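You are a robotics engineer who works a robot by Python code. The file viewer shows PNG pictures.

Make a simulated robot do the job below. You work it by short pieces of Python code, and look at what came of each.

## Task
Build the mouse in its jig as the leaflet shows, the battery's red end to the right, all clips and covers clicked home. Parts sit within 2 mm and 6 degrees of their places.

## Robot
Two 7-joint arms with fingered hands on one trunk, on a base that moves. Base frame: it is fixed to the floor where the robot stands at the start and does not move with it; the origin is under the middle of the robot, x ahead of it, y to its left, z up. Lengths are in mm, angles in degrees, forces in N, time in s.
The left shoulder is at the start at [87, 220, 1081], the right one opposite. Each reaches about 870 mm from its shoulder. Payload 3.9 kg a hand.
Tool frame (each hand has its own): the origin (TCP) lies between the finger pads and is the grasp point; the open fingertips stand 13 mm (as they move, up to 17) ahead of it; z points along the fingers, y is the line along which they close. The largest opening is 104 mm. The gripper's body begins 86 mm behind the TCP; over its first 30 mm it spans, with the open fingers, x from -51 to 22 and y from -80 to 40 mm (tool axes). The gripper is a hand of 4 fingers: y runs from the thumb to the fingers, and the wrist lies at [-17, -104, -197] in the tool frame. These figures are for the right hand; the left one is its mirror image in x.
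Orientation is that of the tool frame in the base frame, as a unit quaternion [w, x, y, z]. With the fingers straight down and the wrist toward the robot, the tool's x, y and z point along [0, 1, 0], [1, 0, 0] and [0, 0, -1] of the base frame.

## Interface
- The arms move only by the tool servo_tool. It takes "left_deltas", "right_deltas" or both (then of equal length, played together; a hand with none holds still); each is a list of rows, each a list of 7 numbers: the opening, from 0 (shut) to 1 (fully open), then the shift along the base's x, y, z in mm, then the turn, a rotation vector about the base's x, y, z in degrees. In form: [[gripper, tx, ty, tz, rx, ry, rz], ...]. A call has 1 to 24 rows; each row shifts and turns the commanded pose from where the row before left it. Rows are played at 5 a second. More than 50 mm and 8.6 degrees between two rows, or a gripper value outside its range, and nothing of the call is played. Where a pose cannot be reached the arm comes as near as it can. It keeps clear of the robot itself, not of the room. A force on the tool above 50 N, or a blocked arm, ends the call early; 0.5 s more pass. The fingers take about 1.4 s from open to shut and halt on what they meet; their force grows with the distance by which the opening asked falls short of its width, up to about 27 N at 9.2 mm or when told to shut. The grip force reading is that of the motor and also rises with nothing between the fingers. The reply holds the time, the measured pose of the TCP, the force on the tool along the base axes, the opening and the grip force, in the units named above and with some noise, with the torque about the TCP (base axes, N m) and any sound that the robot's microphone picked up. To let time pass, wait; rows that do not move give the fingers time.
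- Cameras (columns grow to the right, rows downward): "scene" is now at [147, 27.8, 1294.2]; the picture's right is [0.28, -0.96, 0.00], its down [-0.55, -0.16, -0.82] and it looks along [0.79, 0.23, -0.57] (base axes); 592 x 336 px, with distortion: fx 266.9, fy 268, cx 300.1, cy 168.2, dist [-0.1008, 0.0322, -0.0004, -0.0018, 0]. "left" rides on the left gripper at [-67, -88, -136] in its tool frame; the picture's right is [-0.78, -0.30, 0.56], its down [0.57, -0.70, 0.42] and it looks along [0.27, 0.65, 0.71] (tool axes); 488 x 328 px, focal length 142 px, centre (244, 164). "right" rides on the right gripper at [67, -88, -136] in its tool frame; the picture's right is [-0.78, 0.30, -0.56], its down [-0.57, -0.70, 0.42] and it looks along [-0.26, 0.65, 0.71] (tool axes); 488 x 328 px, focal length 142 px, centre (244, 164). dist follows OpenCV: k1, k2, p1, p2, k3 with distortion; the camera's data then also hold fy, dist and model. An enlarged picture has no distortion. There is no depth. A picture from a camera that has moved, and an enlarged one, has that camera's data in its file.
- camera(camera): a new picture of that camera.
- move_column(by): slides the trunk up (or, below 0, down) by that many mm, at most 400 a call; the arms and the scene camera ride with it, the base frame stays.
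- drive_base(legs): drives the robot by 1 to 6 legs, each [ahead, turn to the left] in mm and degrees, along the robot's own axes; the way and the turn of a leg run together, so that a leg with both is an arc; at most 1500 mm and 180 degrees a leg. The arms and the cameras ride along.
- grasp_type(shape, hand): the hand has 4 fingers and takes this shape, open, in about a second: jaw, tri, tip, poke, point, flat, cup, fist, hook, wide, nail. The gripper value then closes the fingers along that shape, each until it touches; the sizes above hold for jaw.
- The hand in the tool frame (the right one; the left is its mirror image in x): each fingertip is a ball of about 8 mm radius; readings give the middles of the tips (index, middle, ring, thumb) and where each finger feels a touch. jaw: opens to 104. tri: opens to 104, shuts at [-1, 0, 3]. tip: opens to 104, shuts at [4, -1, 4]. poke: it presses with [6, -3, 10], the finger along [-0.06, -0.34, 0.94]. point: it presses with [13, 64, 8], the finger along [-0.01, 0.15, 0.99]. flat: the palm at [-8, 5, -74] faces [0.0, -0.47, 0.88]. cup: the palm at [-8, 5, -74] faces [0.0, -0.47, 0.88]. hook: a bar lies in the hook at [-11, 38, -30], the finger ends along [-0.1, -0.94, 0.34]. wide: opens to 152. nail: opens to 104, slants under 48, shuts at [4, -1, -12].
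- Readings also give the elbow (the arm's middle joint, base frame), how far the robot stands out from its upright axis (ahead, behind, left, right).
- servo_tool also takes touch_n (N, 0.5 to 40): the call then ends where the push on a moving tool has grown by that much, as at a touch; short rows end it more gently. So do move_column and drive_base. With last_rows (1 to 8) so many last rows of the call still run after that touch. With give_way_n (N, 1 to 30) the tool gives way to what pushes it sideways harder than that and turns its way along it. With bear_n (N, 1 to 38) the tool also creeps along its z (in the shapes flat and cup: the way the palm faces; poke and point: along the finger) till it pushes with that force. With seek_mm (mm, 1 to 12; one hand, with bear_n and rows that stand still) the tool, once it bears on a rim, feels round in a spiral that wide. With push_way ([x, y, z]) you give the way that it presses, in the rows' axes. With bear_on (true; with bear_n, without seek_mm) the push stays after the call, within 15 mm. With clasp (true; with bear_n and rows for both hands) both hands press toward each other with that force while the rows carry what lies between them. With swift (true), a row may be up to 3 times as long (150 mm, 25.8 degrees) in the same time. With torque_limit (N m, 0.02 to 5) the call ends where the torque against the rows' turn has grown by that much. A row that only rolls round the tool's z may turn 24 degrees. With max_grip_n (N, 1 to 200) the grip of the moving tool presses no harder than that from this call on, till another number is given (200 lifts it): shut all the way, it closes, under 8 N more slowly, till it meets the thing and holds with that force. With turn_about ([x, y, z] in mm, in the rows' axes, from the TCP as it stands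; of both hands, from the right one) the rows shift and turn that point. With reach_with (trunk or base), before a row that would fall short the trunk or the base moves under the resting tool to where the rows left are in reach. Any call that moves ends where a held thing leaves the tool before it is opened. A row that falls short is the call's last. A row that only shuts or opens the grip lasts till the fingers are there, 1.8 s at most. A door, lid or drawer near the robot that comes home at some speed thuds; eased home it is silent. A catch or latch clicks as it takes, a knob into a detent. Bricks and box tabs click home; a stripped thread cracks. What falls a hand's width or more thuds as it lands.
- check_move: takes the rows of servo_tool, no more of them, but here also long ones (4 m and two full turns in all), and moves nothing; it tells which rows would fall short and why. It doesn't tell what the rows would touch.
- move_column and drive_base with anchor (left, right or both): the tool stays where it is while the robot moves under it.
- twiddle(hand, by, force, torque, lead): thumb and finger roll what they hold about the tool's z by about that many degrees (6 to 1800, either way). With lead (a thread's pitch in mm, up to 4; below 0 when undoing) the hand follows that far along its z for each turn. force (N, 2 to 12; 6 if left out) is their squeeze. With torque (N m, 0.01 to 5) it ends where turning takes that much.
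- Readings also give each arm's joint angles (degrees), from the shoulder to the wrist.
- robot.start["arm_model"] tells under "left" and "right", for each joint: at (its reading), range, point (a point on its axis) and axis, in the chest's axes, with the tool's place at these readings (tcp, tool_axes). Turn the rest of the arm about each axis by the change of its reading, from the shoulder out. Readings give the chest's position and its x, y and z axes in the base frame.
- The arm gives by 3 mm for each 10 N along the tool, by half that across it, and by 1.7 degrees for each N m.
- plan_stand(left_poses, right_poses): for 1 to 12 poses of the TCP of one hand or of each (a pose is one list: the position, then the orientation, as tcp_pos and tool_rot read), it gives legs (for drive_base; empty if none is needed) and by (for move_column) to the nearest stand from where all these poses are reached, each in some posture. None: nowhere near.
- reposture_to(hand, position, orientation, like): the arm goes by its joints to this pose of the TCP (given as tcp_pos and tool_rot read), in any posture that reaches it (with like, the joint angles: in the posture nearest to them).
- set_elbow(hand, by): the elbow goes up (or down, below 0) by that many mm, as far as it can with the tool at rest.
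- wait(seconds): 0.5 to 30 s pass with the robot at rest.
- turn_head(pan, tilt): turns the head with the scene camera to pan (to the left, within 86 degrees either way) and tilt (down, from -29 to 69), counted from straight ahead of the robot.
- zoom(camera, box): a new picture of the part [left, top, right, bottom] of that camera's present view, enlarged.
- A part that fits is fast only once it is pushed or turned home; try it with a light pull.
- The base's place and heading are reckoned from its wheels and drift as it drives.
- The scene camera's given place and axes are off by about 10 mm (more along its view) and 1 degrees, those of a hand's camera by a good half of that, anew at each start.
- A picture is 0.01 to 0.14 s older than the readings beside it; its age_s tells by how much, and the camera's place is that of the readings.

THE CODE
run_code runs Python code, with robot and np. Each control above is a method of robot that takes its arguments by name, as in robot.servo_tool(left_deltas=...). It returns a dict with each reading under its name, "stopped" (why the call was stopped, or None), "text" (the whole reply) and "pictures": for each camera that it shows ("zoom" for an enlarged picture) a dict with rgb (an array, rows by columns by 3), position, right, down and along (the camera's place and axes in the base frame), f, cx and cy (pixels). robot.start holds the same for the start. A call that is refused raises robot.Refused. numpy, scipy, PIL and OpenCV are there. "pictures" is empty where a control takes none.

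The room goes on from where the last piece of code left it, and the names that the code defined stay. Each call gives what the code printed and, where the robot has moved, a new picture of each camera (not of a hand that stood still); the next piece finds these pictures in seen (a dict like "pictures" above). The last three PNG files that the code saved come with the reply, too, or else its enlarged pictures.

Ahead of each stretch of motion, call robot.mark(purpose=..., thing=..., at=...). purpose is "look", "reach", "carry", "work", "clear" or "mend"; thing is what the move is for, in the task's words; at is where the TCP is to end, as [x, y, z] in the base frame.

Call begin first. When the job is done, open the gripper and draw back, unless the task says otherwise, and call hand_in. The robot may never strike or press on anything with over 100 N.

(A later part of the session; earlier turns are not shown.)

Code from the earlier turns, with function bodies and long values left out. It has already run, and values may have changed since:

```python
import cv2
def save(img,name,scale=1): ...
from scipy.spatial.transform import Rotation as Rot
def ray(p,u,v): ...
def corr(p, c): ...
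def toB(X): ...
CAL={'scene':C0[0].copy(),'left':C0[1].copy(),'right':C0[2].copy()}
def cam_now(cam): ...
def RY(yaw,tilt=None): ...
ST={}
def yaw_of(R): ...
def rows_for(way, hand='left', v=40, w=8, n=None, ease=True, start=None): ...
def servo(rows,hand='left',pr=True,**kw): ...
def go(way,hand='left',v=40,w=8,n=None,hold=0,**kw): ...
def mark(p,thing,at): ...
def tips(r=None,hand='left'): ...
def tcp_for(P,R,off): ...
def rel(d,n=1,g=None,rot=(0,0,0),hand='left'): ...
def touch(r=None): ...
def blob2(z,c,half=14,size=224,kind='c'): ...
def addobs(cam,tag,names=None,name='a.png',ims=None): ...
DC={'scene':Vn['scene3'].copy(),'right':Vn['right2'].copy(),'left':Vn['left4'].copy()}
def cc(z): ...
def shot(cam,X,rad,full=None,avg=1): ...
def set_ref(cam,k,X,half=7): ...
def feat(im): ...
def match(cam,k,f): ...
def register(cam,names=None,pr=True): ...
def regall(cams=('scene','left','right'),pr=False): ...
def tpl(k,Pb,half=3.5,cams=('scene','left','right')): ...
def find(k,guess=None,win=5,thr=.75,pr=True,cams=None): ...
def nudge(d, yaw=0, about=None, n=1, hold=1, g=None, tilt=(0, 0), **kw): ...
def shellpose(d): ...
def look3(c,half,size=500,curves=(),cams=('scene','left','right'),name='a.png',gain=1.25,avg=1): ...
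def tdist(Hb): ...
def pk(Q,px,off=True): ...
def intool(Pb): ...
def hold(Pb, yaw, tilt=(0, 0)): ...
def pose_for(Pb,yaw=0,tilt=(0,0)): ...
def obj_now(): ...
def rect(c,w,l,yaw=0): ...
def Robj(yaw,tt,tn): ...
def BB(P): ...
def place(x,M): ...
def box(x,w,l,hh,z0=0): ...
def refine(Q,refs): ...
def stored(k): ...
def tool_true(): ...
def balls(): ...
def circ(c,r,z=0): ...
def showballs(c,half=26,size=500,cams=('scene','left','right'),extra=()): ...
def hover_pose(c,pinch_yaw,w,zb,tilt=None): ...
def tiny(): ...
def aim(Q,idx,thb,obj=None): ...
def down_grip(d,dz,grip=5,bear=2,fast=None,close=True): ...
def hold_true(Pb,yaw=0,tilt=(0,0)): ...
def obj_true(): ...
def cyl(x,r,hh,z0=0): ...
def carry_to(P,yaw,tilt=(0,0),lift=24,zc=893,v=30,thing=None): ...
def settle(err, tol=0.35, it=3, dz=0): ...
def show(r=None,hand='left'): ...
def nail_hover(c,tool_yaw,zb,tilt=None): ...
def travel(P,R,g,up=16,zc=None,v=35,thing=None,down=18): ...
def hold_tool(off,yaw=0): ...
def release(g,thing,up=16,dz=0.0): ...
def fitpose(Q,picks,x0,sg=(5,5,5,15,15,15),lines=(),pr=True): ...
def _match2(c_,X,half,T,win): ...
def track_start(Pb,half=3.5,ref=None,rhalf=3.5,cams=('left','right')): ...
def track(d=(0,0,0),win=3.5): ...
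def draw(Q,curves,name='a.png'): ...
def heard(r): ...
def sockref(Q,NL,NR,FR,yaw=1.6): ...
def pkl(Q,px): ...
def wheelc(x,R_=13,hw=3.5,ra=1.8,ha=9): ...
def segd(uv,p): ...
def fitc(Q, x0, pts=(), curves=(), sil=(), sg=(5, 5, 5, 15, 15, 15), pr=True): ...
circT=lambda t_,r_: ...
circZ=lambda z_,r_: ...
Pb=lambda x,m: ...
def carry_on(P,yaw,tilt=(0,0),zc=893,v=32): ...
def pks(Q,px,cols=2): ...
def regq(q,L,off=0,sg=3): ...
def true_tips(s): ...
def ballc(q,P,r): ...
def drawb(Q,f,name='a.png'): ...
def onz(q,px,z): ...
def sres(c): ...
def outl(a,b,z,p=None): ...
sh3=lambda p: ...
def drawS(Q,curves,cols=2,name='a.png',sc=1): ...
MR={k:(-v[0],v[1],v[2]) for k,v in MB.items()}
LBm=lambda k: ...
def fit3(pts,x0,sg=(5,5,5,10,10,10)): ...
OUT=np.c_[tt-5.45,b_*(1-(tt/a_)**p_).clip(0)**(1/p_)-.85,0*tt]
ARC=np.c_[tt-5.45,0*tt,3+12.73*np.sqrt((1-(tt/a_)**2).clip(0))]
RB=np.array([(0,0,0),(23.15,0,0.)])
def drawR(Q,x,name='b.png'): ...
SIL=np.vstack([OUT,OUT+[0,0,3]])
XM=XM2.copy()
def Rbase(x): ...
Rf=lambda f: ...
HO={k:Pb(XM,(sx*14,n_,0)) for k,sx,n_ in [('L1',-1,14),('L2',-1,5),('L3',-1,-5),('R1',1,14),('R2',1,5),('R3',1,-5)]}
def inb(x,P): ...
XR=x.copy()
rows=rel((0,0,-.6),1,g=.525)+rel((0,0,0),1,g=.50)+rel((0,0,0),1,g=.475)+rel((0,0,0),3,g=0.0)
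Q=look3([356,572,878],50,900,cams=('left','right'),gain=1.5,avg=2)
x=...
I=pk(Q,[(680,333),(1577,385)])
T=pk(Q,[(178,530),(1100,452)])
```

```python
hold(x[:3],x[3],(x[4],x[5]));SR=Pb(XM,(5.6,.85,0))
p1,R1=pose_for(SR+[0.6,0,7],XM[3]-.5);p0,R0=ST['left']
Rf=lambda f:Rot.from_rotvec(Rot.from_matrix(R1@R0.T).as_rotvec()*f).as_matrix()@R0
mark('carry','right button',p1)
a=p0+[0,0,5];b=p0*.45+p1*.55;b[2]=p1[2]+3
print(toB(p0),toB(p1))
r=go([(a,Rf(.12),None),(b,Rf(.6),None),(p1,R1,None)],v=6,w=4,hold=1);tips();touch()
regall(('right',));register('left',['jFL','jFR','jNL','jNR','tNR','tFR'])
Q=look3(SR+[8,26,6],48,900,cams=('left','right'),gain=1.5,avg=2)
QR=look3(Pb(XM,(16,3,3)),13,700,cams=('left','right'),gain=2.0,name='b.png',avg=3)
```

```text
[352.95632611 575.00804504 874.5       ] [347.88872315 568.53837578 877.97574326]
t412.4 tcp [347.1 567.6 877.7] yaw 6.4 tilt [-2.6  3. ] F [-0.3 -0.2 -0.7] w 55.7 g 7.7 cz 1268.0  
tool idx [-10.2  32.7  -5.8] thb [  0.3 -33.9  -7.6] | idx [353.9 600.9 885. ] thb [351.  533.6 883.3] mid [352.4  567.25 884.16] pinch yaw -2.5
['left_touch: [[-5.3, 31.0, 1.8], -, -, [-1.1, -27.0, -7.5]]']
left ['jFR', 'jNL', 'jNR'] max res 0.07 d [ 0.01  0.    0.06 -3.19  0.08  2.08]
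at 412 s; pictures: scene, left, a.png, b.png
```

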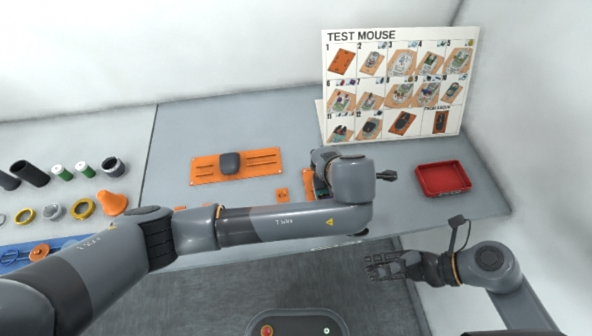

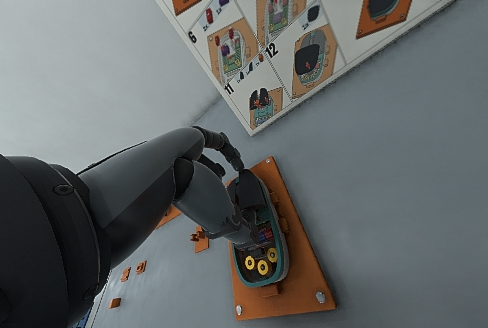

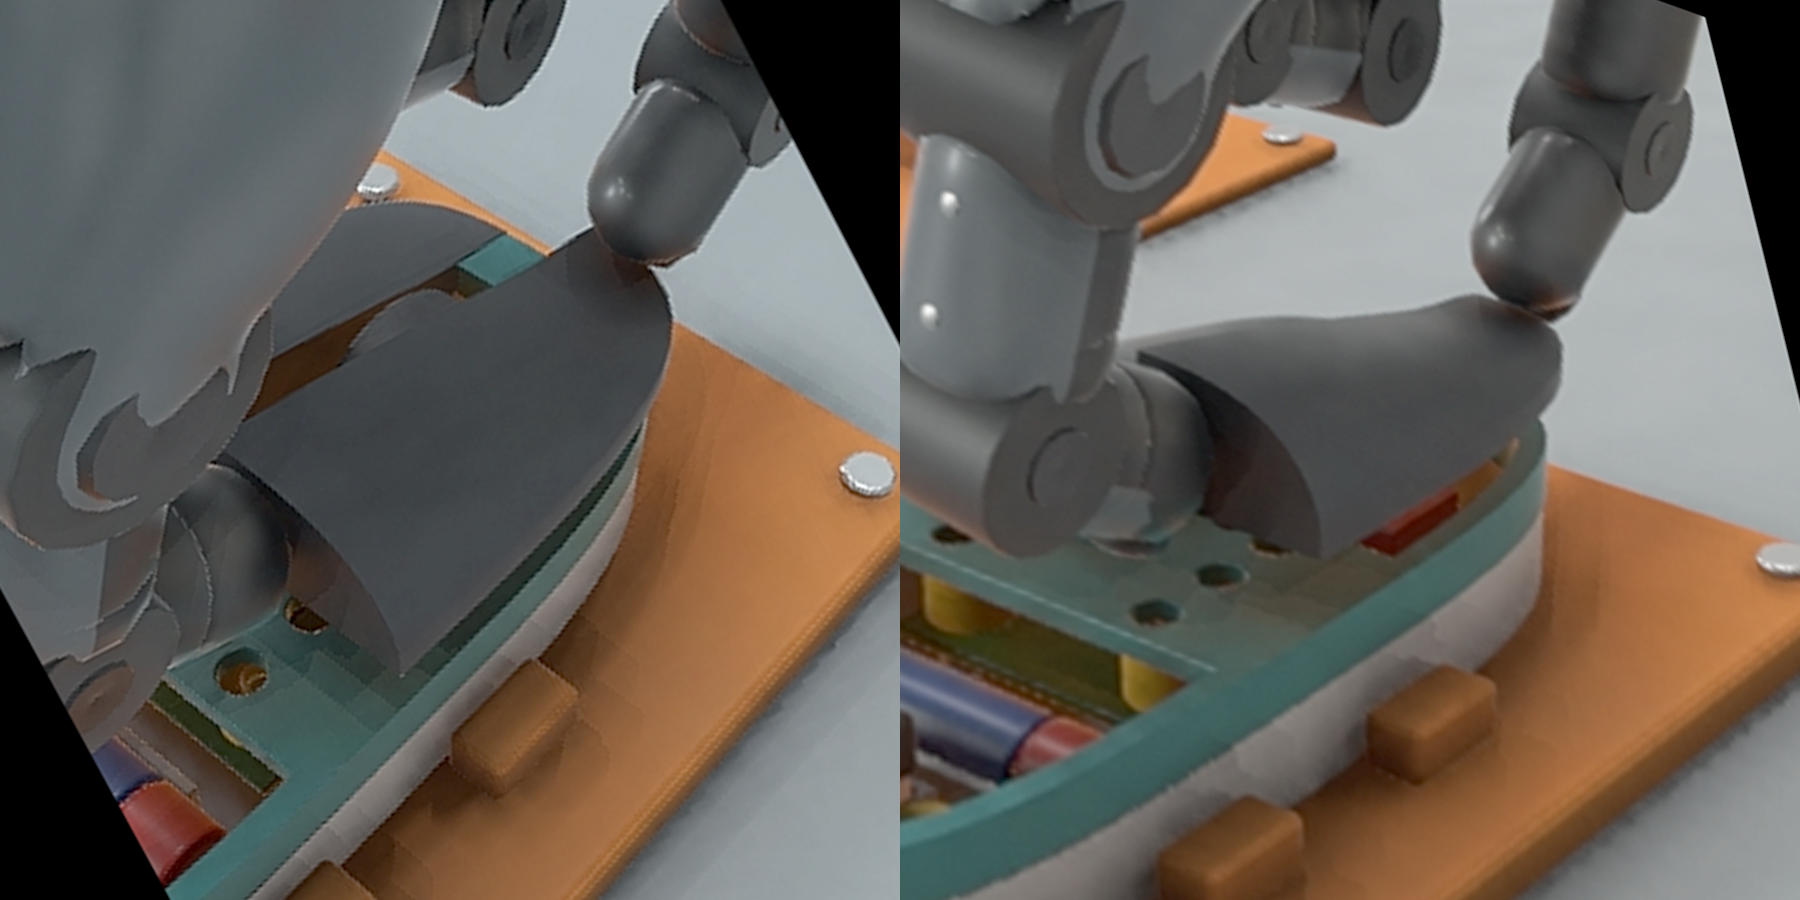

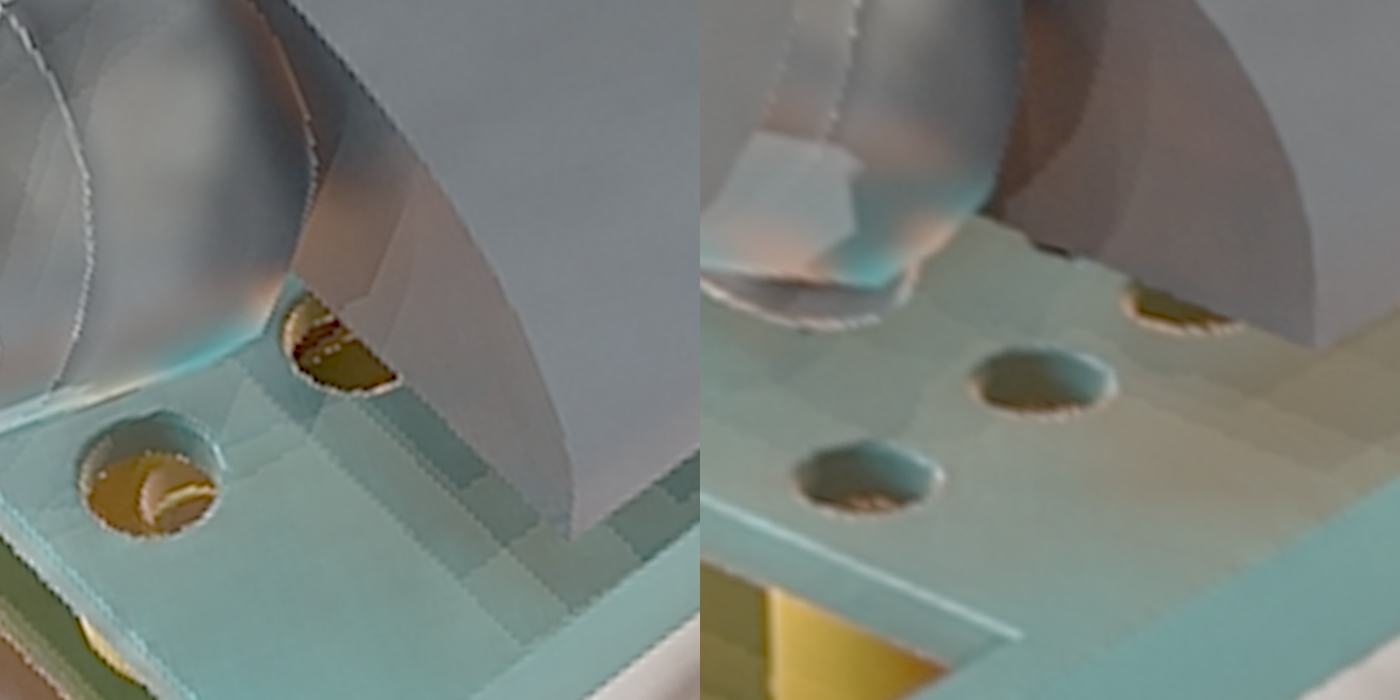

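```python
refine(QR,[(HO['R3'],[(150,473),(868,477)]),(HO['R2'],[None,(1044,381)])])
print(pk(QR,[(571,540),(1316,350)]),'want',Pb(XM,(28.8,.9,0)))
refine(Q,[(HO['R3'],[(241,672),(1156,612)]),(HO['R2'],[None,(1222,575)])])
x=fitc(Q,[*obj_now(),0,0,0],pts=[((23.15,0,0),[(401,678),(1322,559)]),(MR['RIT'],[None,(1139,353)])],
  curves=[(RB,[(1210,520),(1270,541),(320,613)]),(OUT,[(470,615),(560,517),(1400,512),(1500,452)]),(ARC,[(240,468),(300,518),(1190,378),(1255,420)])],sil=[(SIL,[(672,320),(662,283),(652,400),(1562,360),(1553,330),(1550,404)])])
print('pegs',Pb(x,(8.3,8.6,-3.8)),'want',Pb(XM,(14,9.5,0)),'nose',Pb(x,(0,59,0)),Pb(XM,(5.7,59.85,0)));drawR(Q,x)
```

```text
view 0 [[-0.05, -0.12]]
view 1 [[0.05, -0.2], [-0.02, -0.16]]
(array([368.44, 540.71, 876.21]), 0.01) want [367.11779629 540.4982983  867.75456999]
view 0 [[-0.09, -0.03]]
view 1 [[0.02, -0.26], [0.1, -0.2]]
pose [345.41 540.76 876.3    0.16  -0.57  -0.21] sd [0.12 0.13 0.13 0.13 0.17 0.4 ] res [0.0, -0.2, 0.1, 0.0, 0.0, -0.0, 0.2, 0.1, -0.1, -0.2, 0.4, 0.2, -0.2, 0.2, -0.1, -0.0, -0.3, -0.1, -0.2, 0.1, 0.0, 0.1, -0.0]
pegs [353.70390718 549.34858482 872.4444702 ] want [352.28817114 549.04711199 867.75299024] nose [345.24943648 599.76019681 875.71269624] [343.81425761 599.36813424 867.75596604]
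at 412 s; pictures: b.png
```

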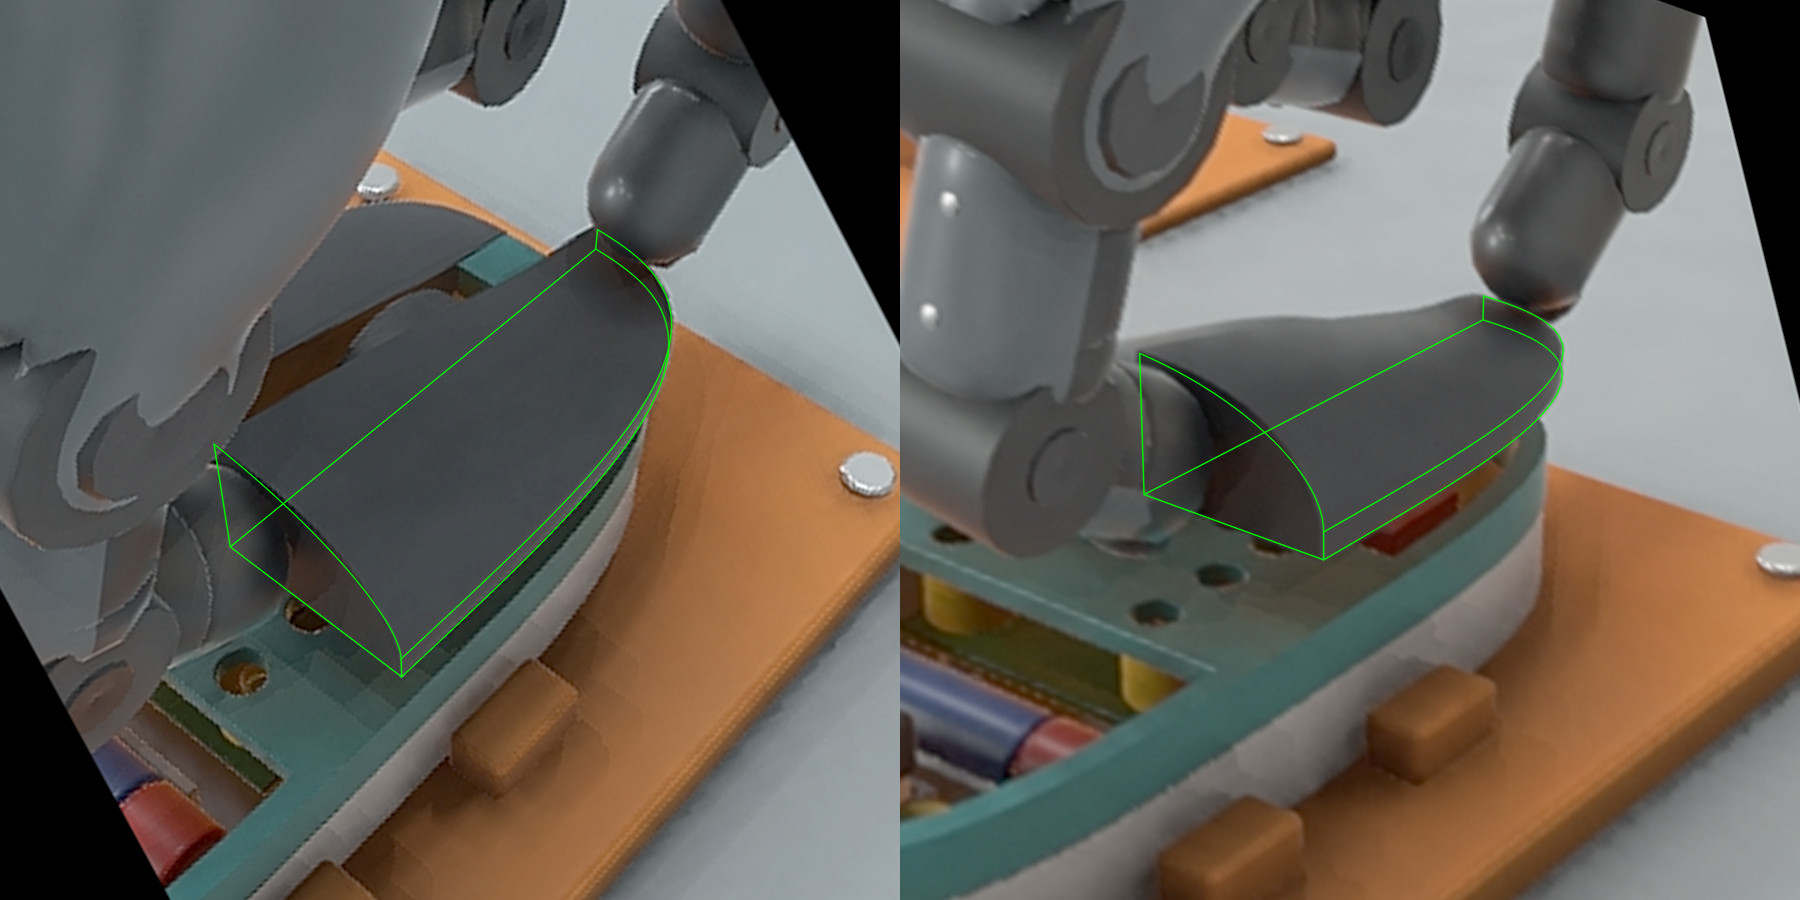

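```python
mark('work','right button',ST['left'][0]-[0,0,8.5])
r=nudge((-0.95,-.2,-3),tilt=(0.6,0),about=(353.7,549.3,872.4),n=2,hold=0)
r=servo(rel((0,0,-9),9),touch_n=4.5);heard(r);tips();touch()
regall(('right',));register('left',['jFL','jFR','jNL','jNR','tNR','tFR'])
Q=look3(SR+[8,26,4],48,900,cams=('left','right'),gain=1.5,avg=2)
QR=look3(Pb(XM,(16,3,3)),13,700,cams=('left','right'),gain=2.0,name='b.png',avg=3)
```

```text
t413.0 tcp [346.  569.5 876.2] yaw 6.4 tilt [-2.5  3.6] F [-0.6 -0.1  0.1] w 55.7 g 7.8 cz 1268.0  
   asked [-0.95 -0.26 -2.81] read [-1.17  1.88 -1.5 ]
t414.9 tcp [345.2 567.9 872. ] yaw 6.3 tilt [-2.6  3.6] F [-1.7 -3.3 -0.3] w 37.0 g 8.2 cz 1268.9 STOP stopped in row 7 (left hand): the force on the tool changed by as much as w 
HEARD: []
tool idx [ -7.7  23.5 -12. ] thb [  0.3 -28.6 -12.6] | idx [350.8 591.4 885.2] thb [348.6 538.8 882.7] mid [349.68 565.07 883.95] pinch yaw -2.4
['left_touch: [-, -, -, [-3.3, -22.6, -9.7]]']
left ['jFR', 'jNL', 'jNR'] max res 0.06 d [ 0.02  0.01  0.08 -3.19 -0.73  1.77]
at 416 s; pictures: scene, left, a.png, b.png
```

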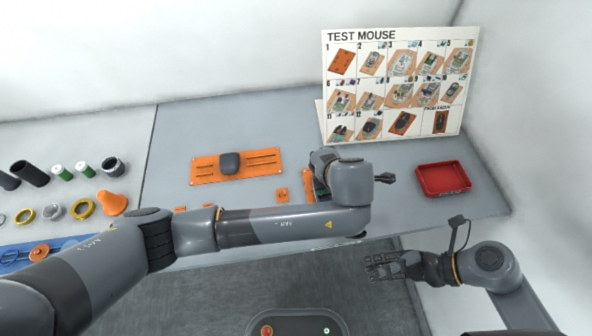

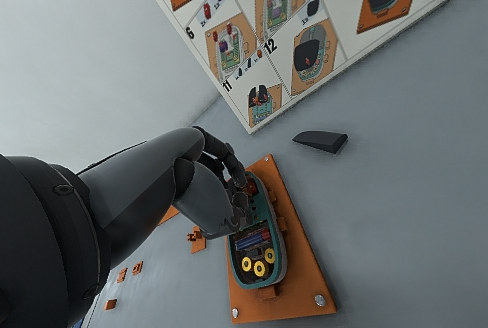

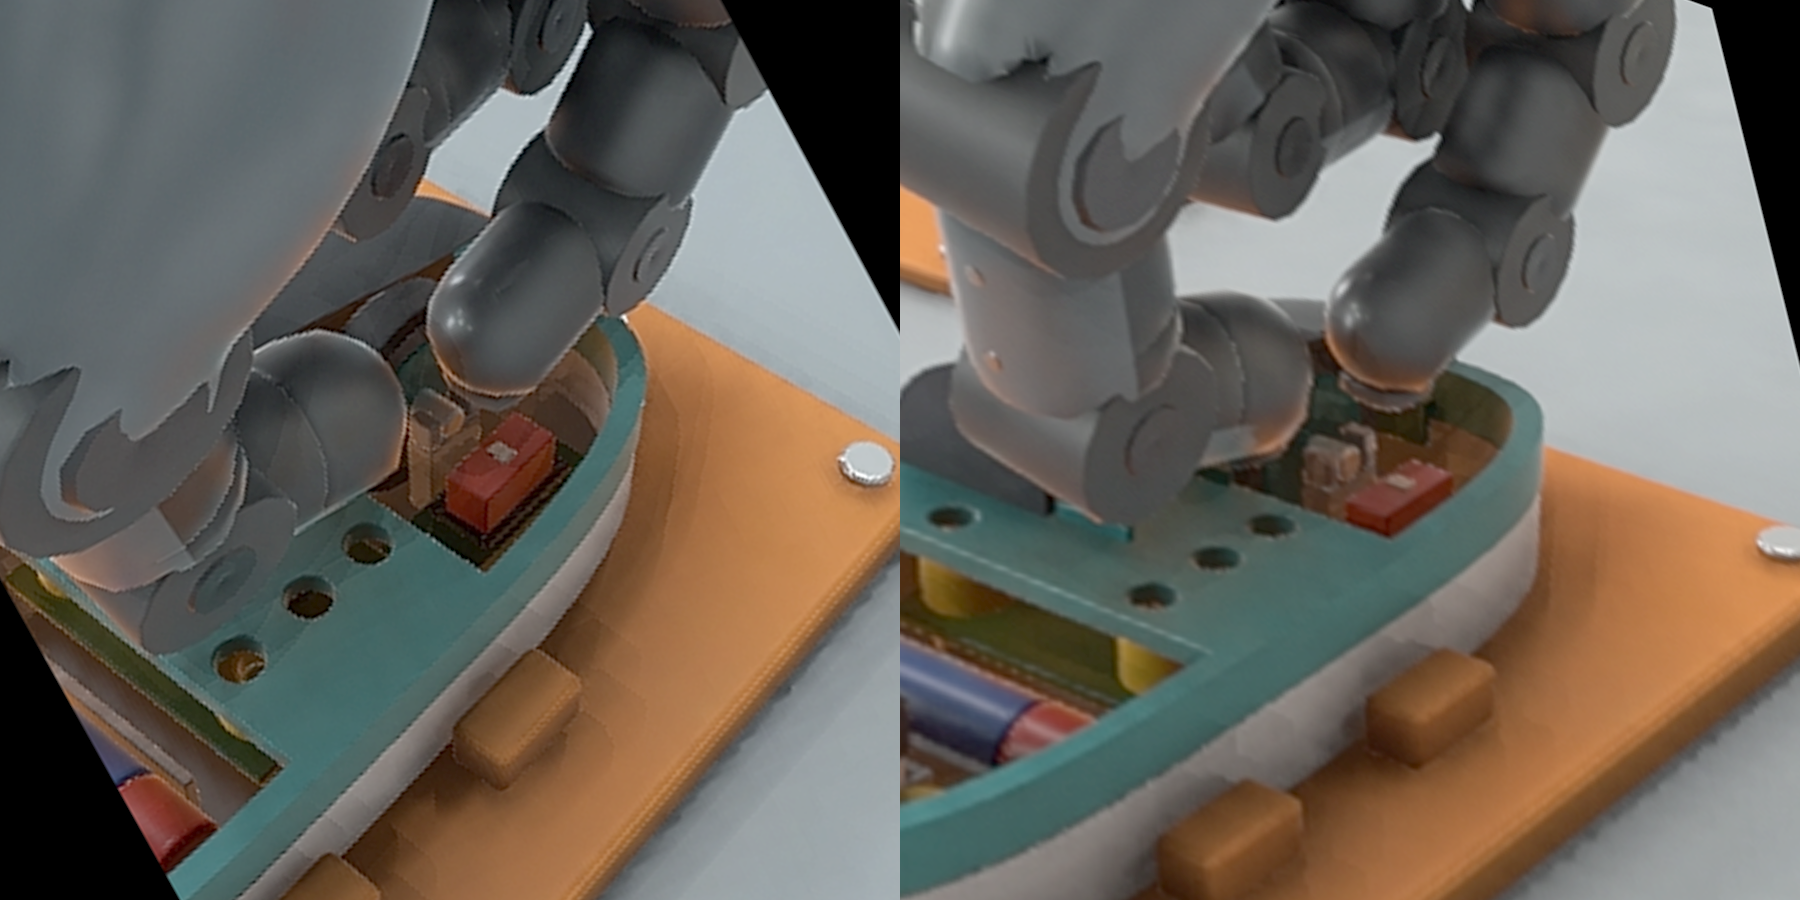

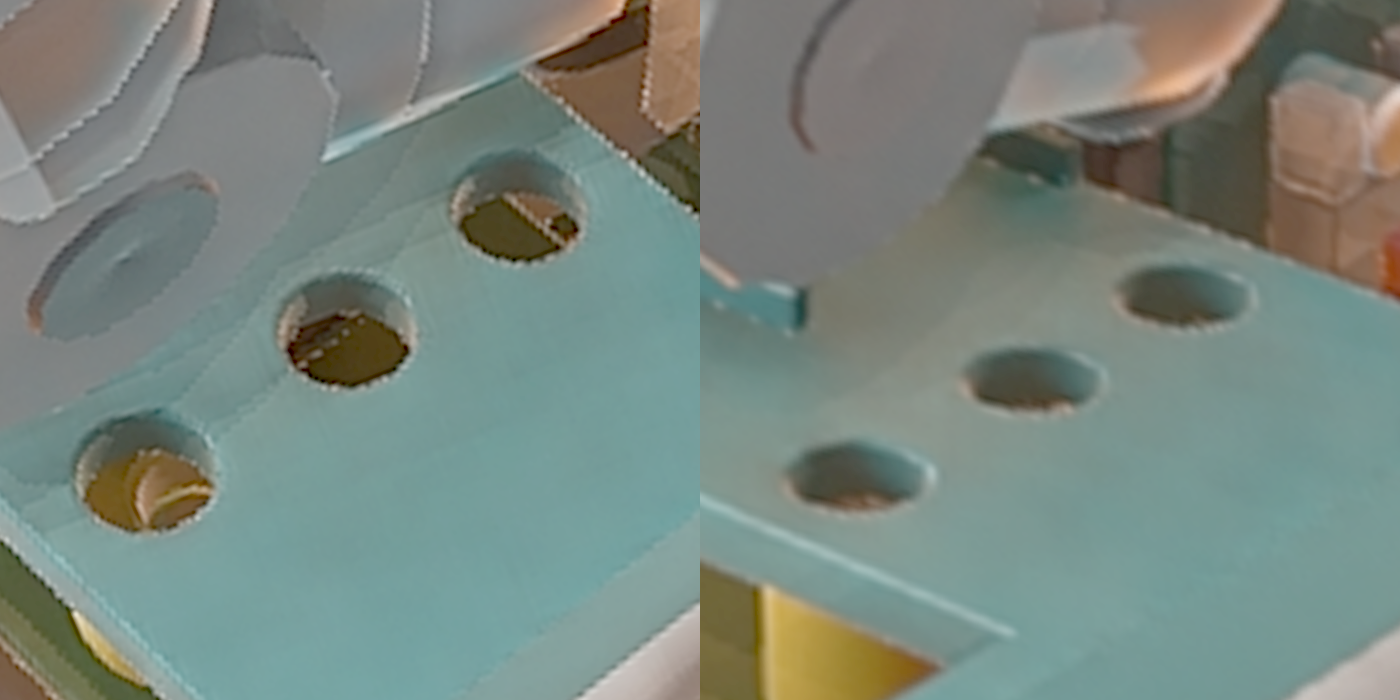

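```python
print('\n'.join(l for l in ST['r']['text'].split('\n') if not l.startswith('right')))
mark('mend','right button',ST['left'][0]+[0,0,25])
r=servo(rel((1,-1.5,3),1,g=.42)+rel((0,0,22),2,g=.42)+rel((0,0,0),1,g=.42));touch()
regall(('right',));register('left',['jFL','jFR','jNL','jNR','tNR','tFR'])
z=robot.camera(camera='left')['pictures']['left'];print(z['rgb'].shape)
f=cam_now('left');q=corr(f,CAL['left']+DC['left'])
Q=look3([420,630,848],70,900,cams=('left',),gain=1.5,avg=2)
save(np.hstack([cv2.resize(robot.camera(camera='right')['pictures']['right']['rgb'],None,fx=2,fy=2),cv2.resize(z['rgb'],None,fx=2,fy=2)]),'b.png')
```

```text
t: 414.9
left_tcp_pos: [657.7, 95.6, 872.0]
left_tool_rot: [-0.005, 0.375, 0.926, 0.038]
left_force: [-3.6, -0.8, -0.3]
left_moment: [0.02, -0.03, -0.04]
left_width: 37.0
left_grasp_force: 8.2
left_shape: nail
left_fingertips: [[-7.7, 23.5, -12.0], [10.5, -1.7, -57.6], [30.6, -3.7, -63.8], [0.3, -28.6, -12.6]]
left_touch: [-, -, -, [-3.3, -22.6, -9.7]]
left_joint angles: [38.4, 11.3, -75.5, 94.0, -1.2, -97.5, 96.2]
left_elbow: [312.0, 253.5, 1046.7]
left joints allow a turn about the tool's z of: [270.0, -40.0]
trunk travel left (down, up): [-721.0, 219.0]
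robot x, y, heading: [206.4, -85.8, 31.5]
stands out: [543.0, 243.0, 301.0, 447.0]
chest position: [205.2, -82.6, 1268.9]
chest axes: [[0.8552, 0.5183, 0.0006], [-0.5183, 0.8552, 0.0], [-0.0005, -0.0003, 1.0]]
head pan, tilt: [-0.1, 57.1]
stopped in row 7 (left hand): the force on the tool changed by as much as was asked; the commanded pose now lies on the row's line, as far along as the tool got
t417.4 tcp [347.7 567.3 896.4] yaw 6.4 tilt [-2.4  3.5] F [ 0.6 -0.4 -1. ] w 43.0 g 0.1 cz 1268.0  
[]
left ['jFL', 'jFR', 'jNL', 'jNR'] max res 0.13 d [ 0.01  0.05  0.03 -4.03 -0.56  2.51]
(328, 488, 3)
at 417 s; pictures: scene, left, a.png, b.png
```

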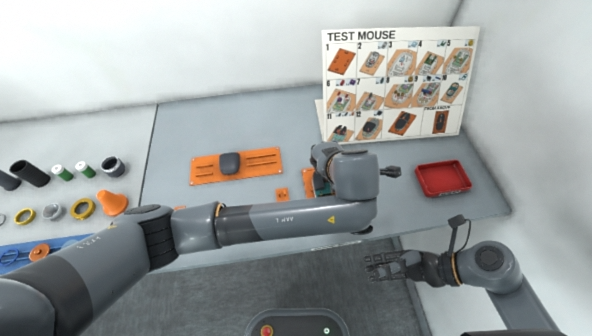

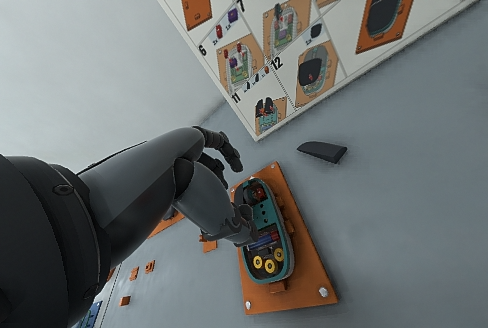

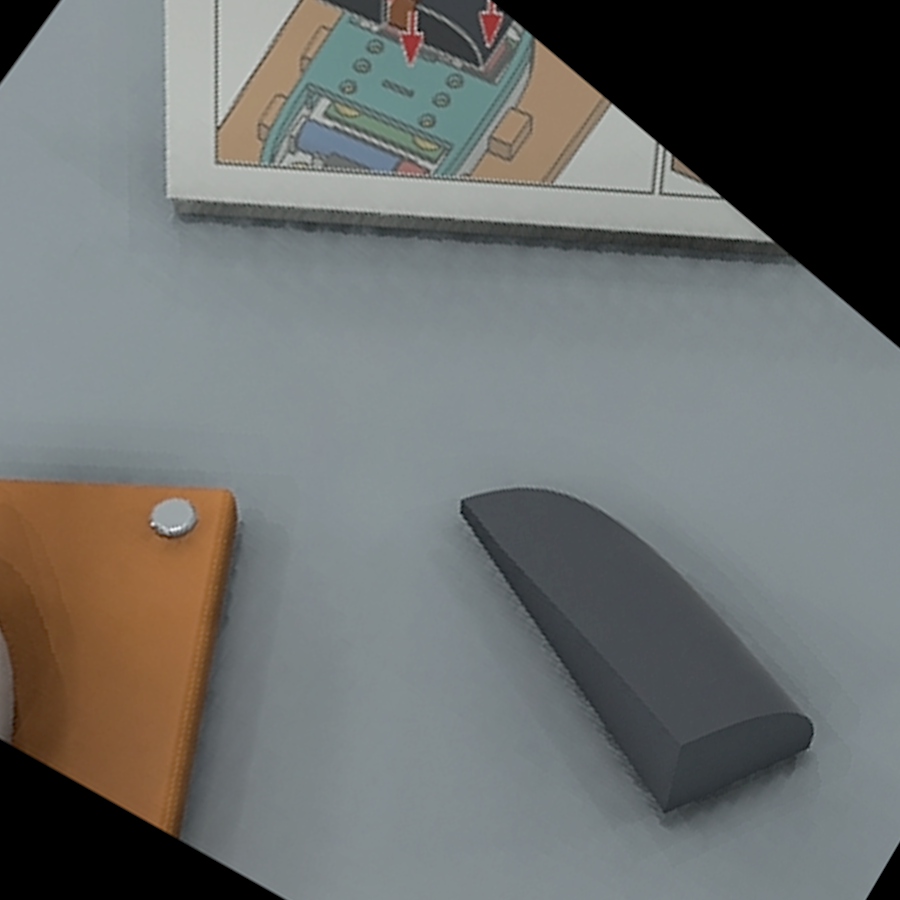

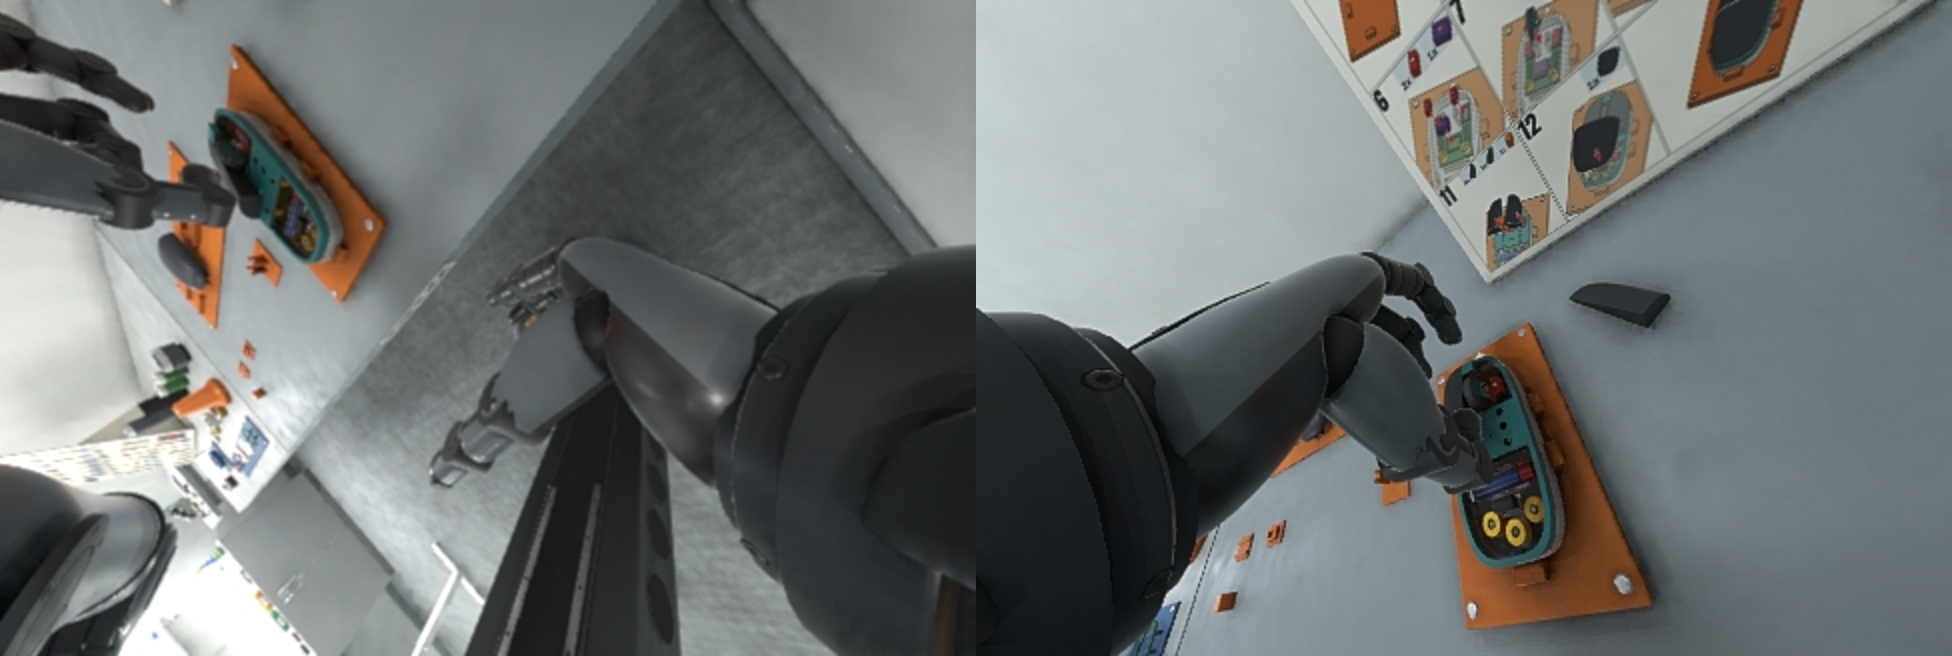

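```python
p=onz(Q[0],(665,812),845.1);nn=onz(Q[0],(462,501),844.6);d=nn-p;y0=np.degrees(np.arctan2(-d[0],d[1]));print(p,nn,y0,np.linalg.norm(d))
x=fitc(Q,[*p,y0,-3.5,-1],pts=[((0,0,0),[(665,812)]),(MR['RIT'],[(681,744)]),((23.15,0,0),[(808,748)]),(MR['NIT'],[(462,501)]),(MR['NIB'],[(461,514)])],sil=[(SIL,[(540,489),(500,491)])],sg=(5,5,.4,10,3,3))
for k in MR: print(k,Pb(x,MR[k]).round(2))
XR=x.copy();drawR(Q,x)
print('leaflet foot',onz(Q[0],(178,220),841.1).round(0),onz(Q[0],(770,263),841.1).round(0))
QJ=look3([338,548,868],60,900,cams=('right',),name='a.png',gain=1.4,avg=2)
```

```text
[451.32070028 571.66829314 845.1       ] [422.24350244 622.6778465  844.6       ] 29.68462584184861 58.71718630482293
pose [451.31 571.7  845.02  29.6   -4.95   1.29] sd [0.09 0.21 0.35 0.14 0.23 0.32] res [-0.0, 0.0, -0.0, 0.0, 0.1, -0.0, -0.0, -0.1, 0.0, -0.1, -0.2, 0.0]
RIB [451.31 571.7  845.02]
RIT [451.66 573.04 860.45]
NIT [422.19 623.1  844.23]
NIB [422.12 622.84 841.25]
ROB [471.38 583.05 843.58]
leaflet foot [366. 689. 841.] [475. 683. 841.]
at 417 s; pictures: b.png, a.png
```

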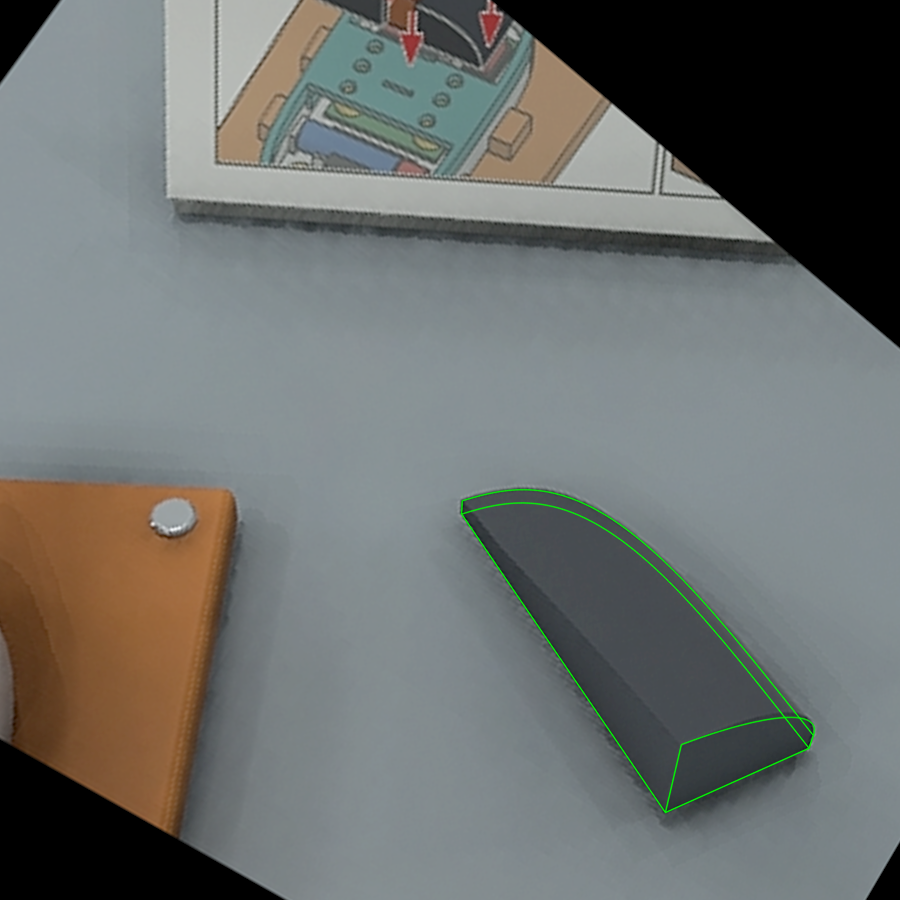

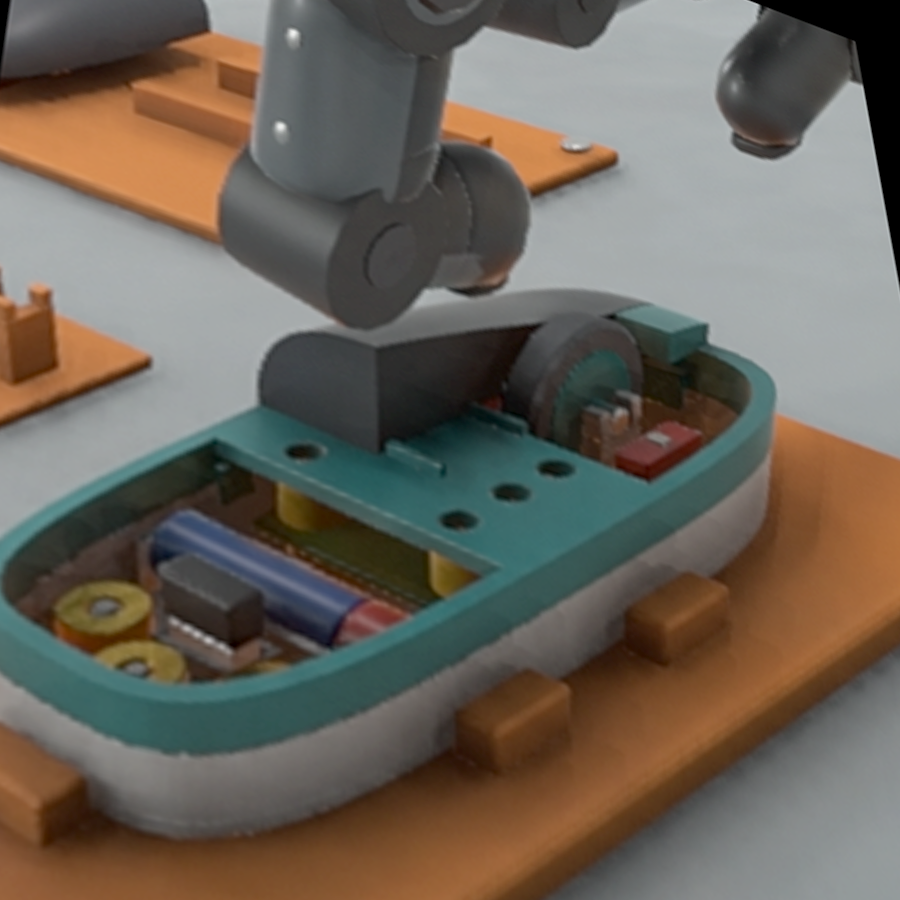

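```python
def Rhand(yaw_obj,rel_yaw,pitch,roll=0):
    Ro=Rot.from_euler('z',yaw_obj,degrees=True).as_matrix()
    return Ro@RY(rel_yaw,(pitch,roll,0))
R=Rhand(XR[3],6.6,-5.4,0)
Ig=Pb(XR,(5.0,61.8,8.8));Tg=Pb(XR,(4.0,-11.2,11.8));print(Ig,Tg)
P=tcp_for((Ig+Tg)/2+[0,0,14],R,(-4.8,-2.8,-5.4));p0,R0=ST['left']
Rf=lambda f:Rot.from_rotvec(Rot.from_matrix(R@R0.T).as_rotvec()*f).as_matrix()@R0
a=p0*.55+P*.45;a[2]=897;b=p0*.1+P*.9;b[2]=880
way=[(a,Rf(.45),.56),(b,Rf(.92),.56),(P,R,.56)]
rows=rows_for(way,'left',22,7)
t_=robot.check_move(left_deltas=rows+rel((0,0,-18),1,g=.56))['text'];print(t_[:500]);print(toB(P))
```

```text
[425.27908671 628.48096436 849.52215415] [460.5911652  564.97861628 857.23635536]
every row is in reach
left fingertips at the last pose, as now bent (base frame): [[754.0, 69.0, 852.0], [727.0, 47.0, 890.0], [708.0, 48.0, 899.0], [731.0, 15.0, 860.0]]
[437.66397813 595.70361662 861.79338257]
at 417 s; pictures: scene
```

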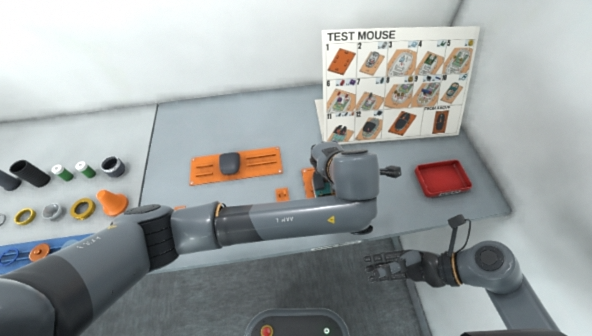

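```python
mark('mend','right button',P-[0,0,14])
r=servo(rows+rel((0,0,0),2,g=.56));tips()
register('left',['jFL','jFR','jNL','jNR','tNR','tFR'])
regall(('scene',))
Q=look3([443,597,856],50,900,cams=('left','scene'),gain=1.5,avg=2)
```

```text
t420.1 tcp [437.7 596.1 858.8] yaw 36.2 tilt [ 2.6 -4.5] F [-0.8 -0.4  0.1] w 58.2 g 0.0 cz 1268.1  
tool idx [-10.1  35.4  -4.8] thb [  0.9 -36.8  -6. ] | idx [424.8 630.9 860.3] thb [458.3 566.4 868.1] mid [441.56 598.65 864.2 ] pinch yaw 27.5
left ['jNR'] max res 0.01 d [ 0.04 -0.02  0.03 -2.87 -2.65  0.87]
at 420 s; pictures: scene, left, a.png
```

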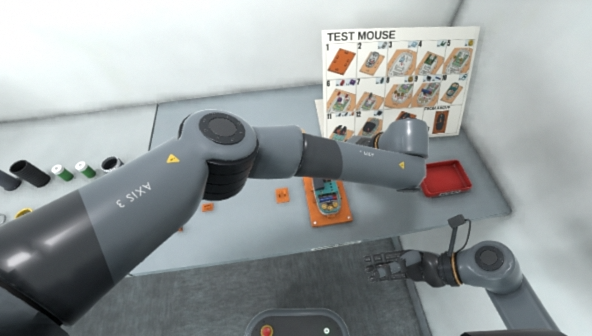

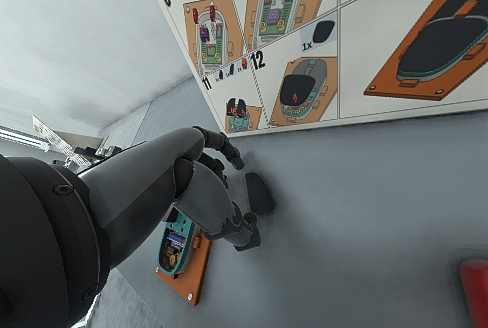

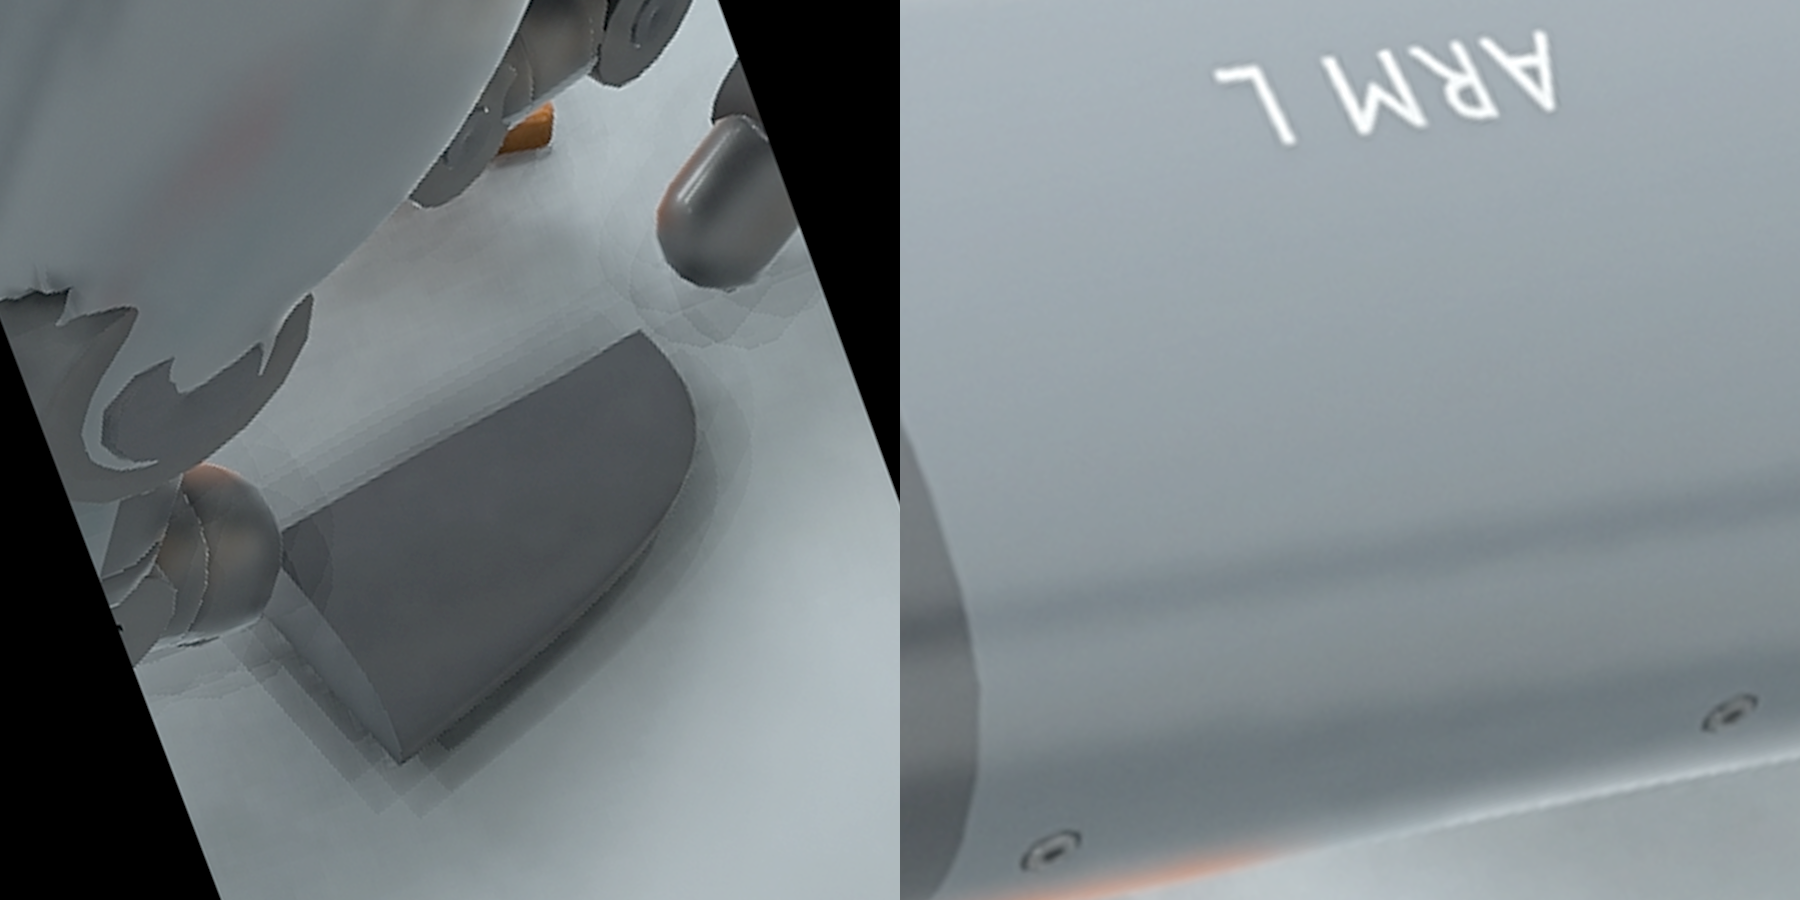

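```python
Q=Q[:1]
x=fitc(Q,XR,pts=[((23.15,0,0),[(402,765)]),(MR['NIT'],[(640,329)]),(MR['RIT'],[(281,531)])],curves=[(OUT,[(500,692),(600,600)]),(RB,[(290,648),(350,712)]),(ARC,[(310,580),(365,668)])],sil=[(SIL,[(696,420),(682,370),(680,490)])],sg=(5,5,3,1,.7,.7))
def atdist(q,px,L): o,d=ray(q,*px);return toB(o+d/np.linalg.norm(d)*L)
ct=ST['left'][1].T@(corr(cam_now('left'),CAL['left'])['position']-ST['left'][0]);print(ct)
LI=np.linalg.norm(np.array([-10.3,32.6,-4.5])-ct);LT=np.linalg.norm(np.array([-.6,-40,-6.1])-ct);print(LI,LT)
I=atdist(Q[0],(716,232),LI);T=atdist(Q[0],(193,549),LT);print(I,T,np.linalg.norm(I-T))
print('idx',inb(x,I),'thb',inb(x,T));Ig=Pb(x,(5.0,61.8,8.8));Tg=Pb(x,(4.0,-11.2,11.8));print(Ig-I,Tg-T);drawR(Q,x)
```

```text
pose [457.28 573.27 855.15  30.56  -9.45   1.62] sd [0.42 0.11 0.82 0.19 0.6  0.56] res [-0.0, 0.3, 0.1, -0.0, -1.4, 0.1, -0.3, -0.0, 0.4, 0.2, -0.2, 0.4, 0.0, -0.5, 0.2]
[ -69.11578488  -90.60002795 -138.33159772]
191.17646294965127 157.28944987268025
[424.00981783 632.66035046 862.59956311] [458.13929467 568.44374772 870.46463187] 73.14678778601903
idx [ 0.3 66.5 16.2] thb [-3.3 -6.5 14.3]
[ 6.28237311 -2.88164383 -7.16355016] [ 8.62049256 -0.76876118 -2.68996538]
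at 420 s; pictures: b.png
```

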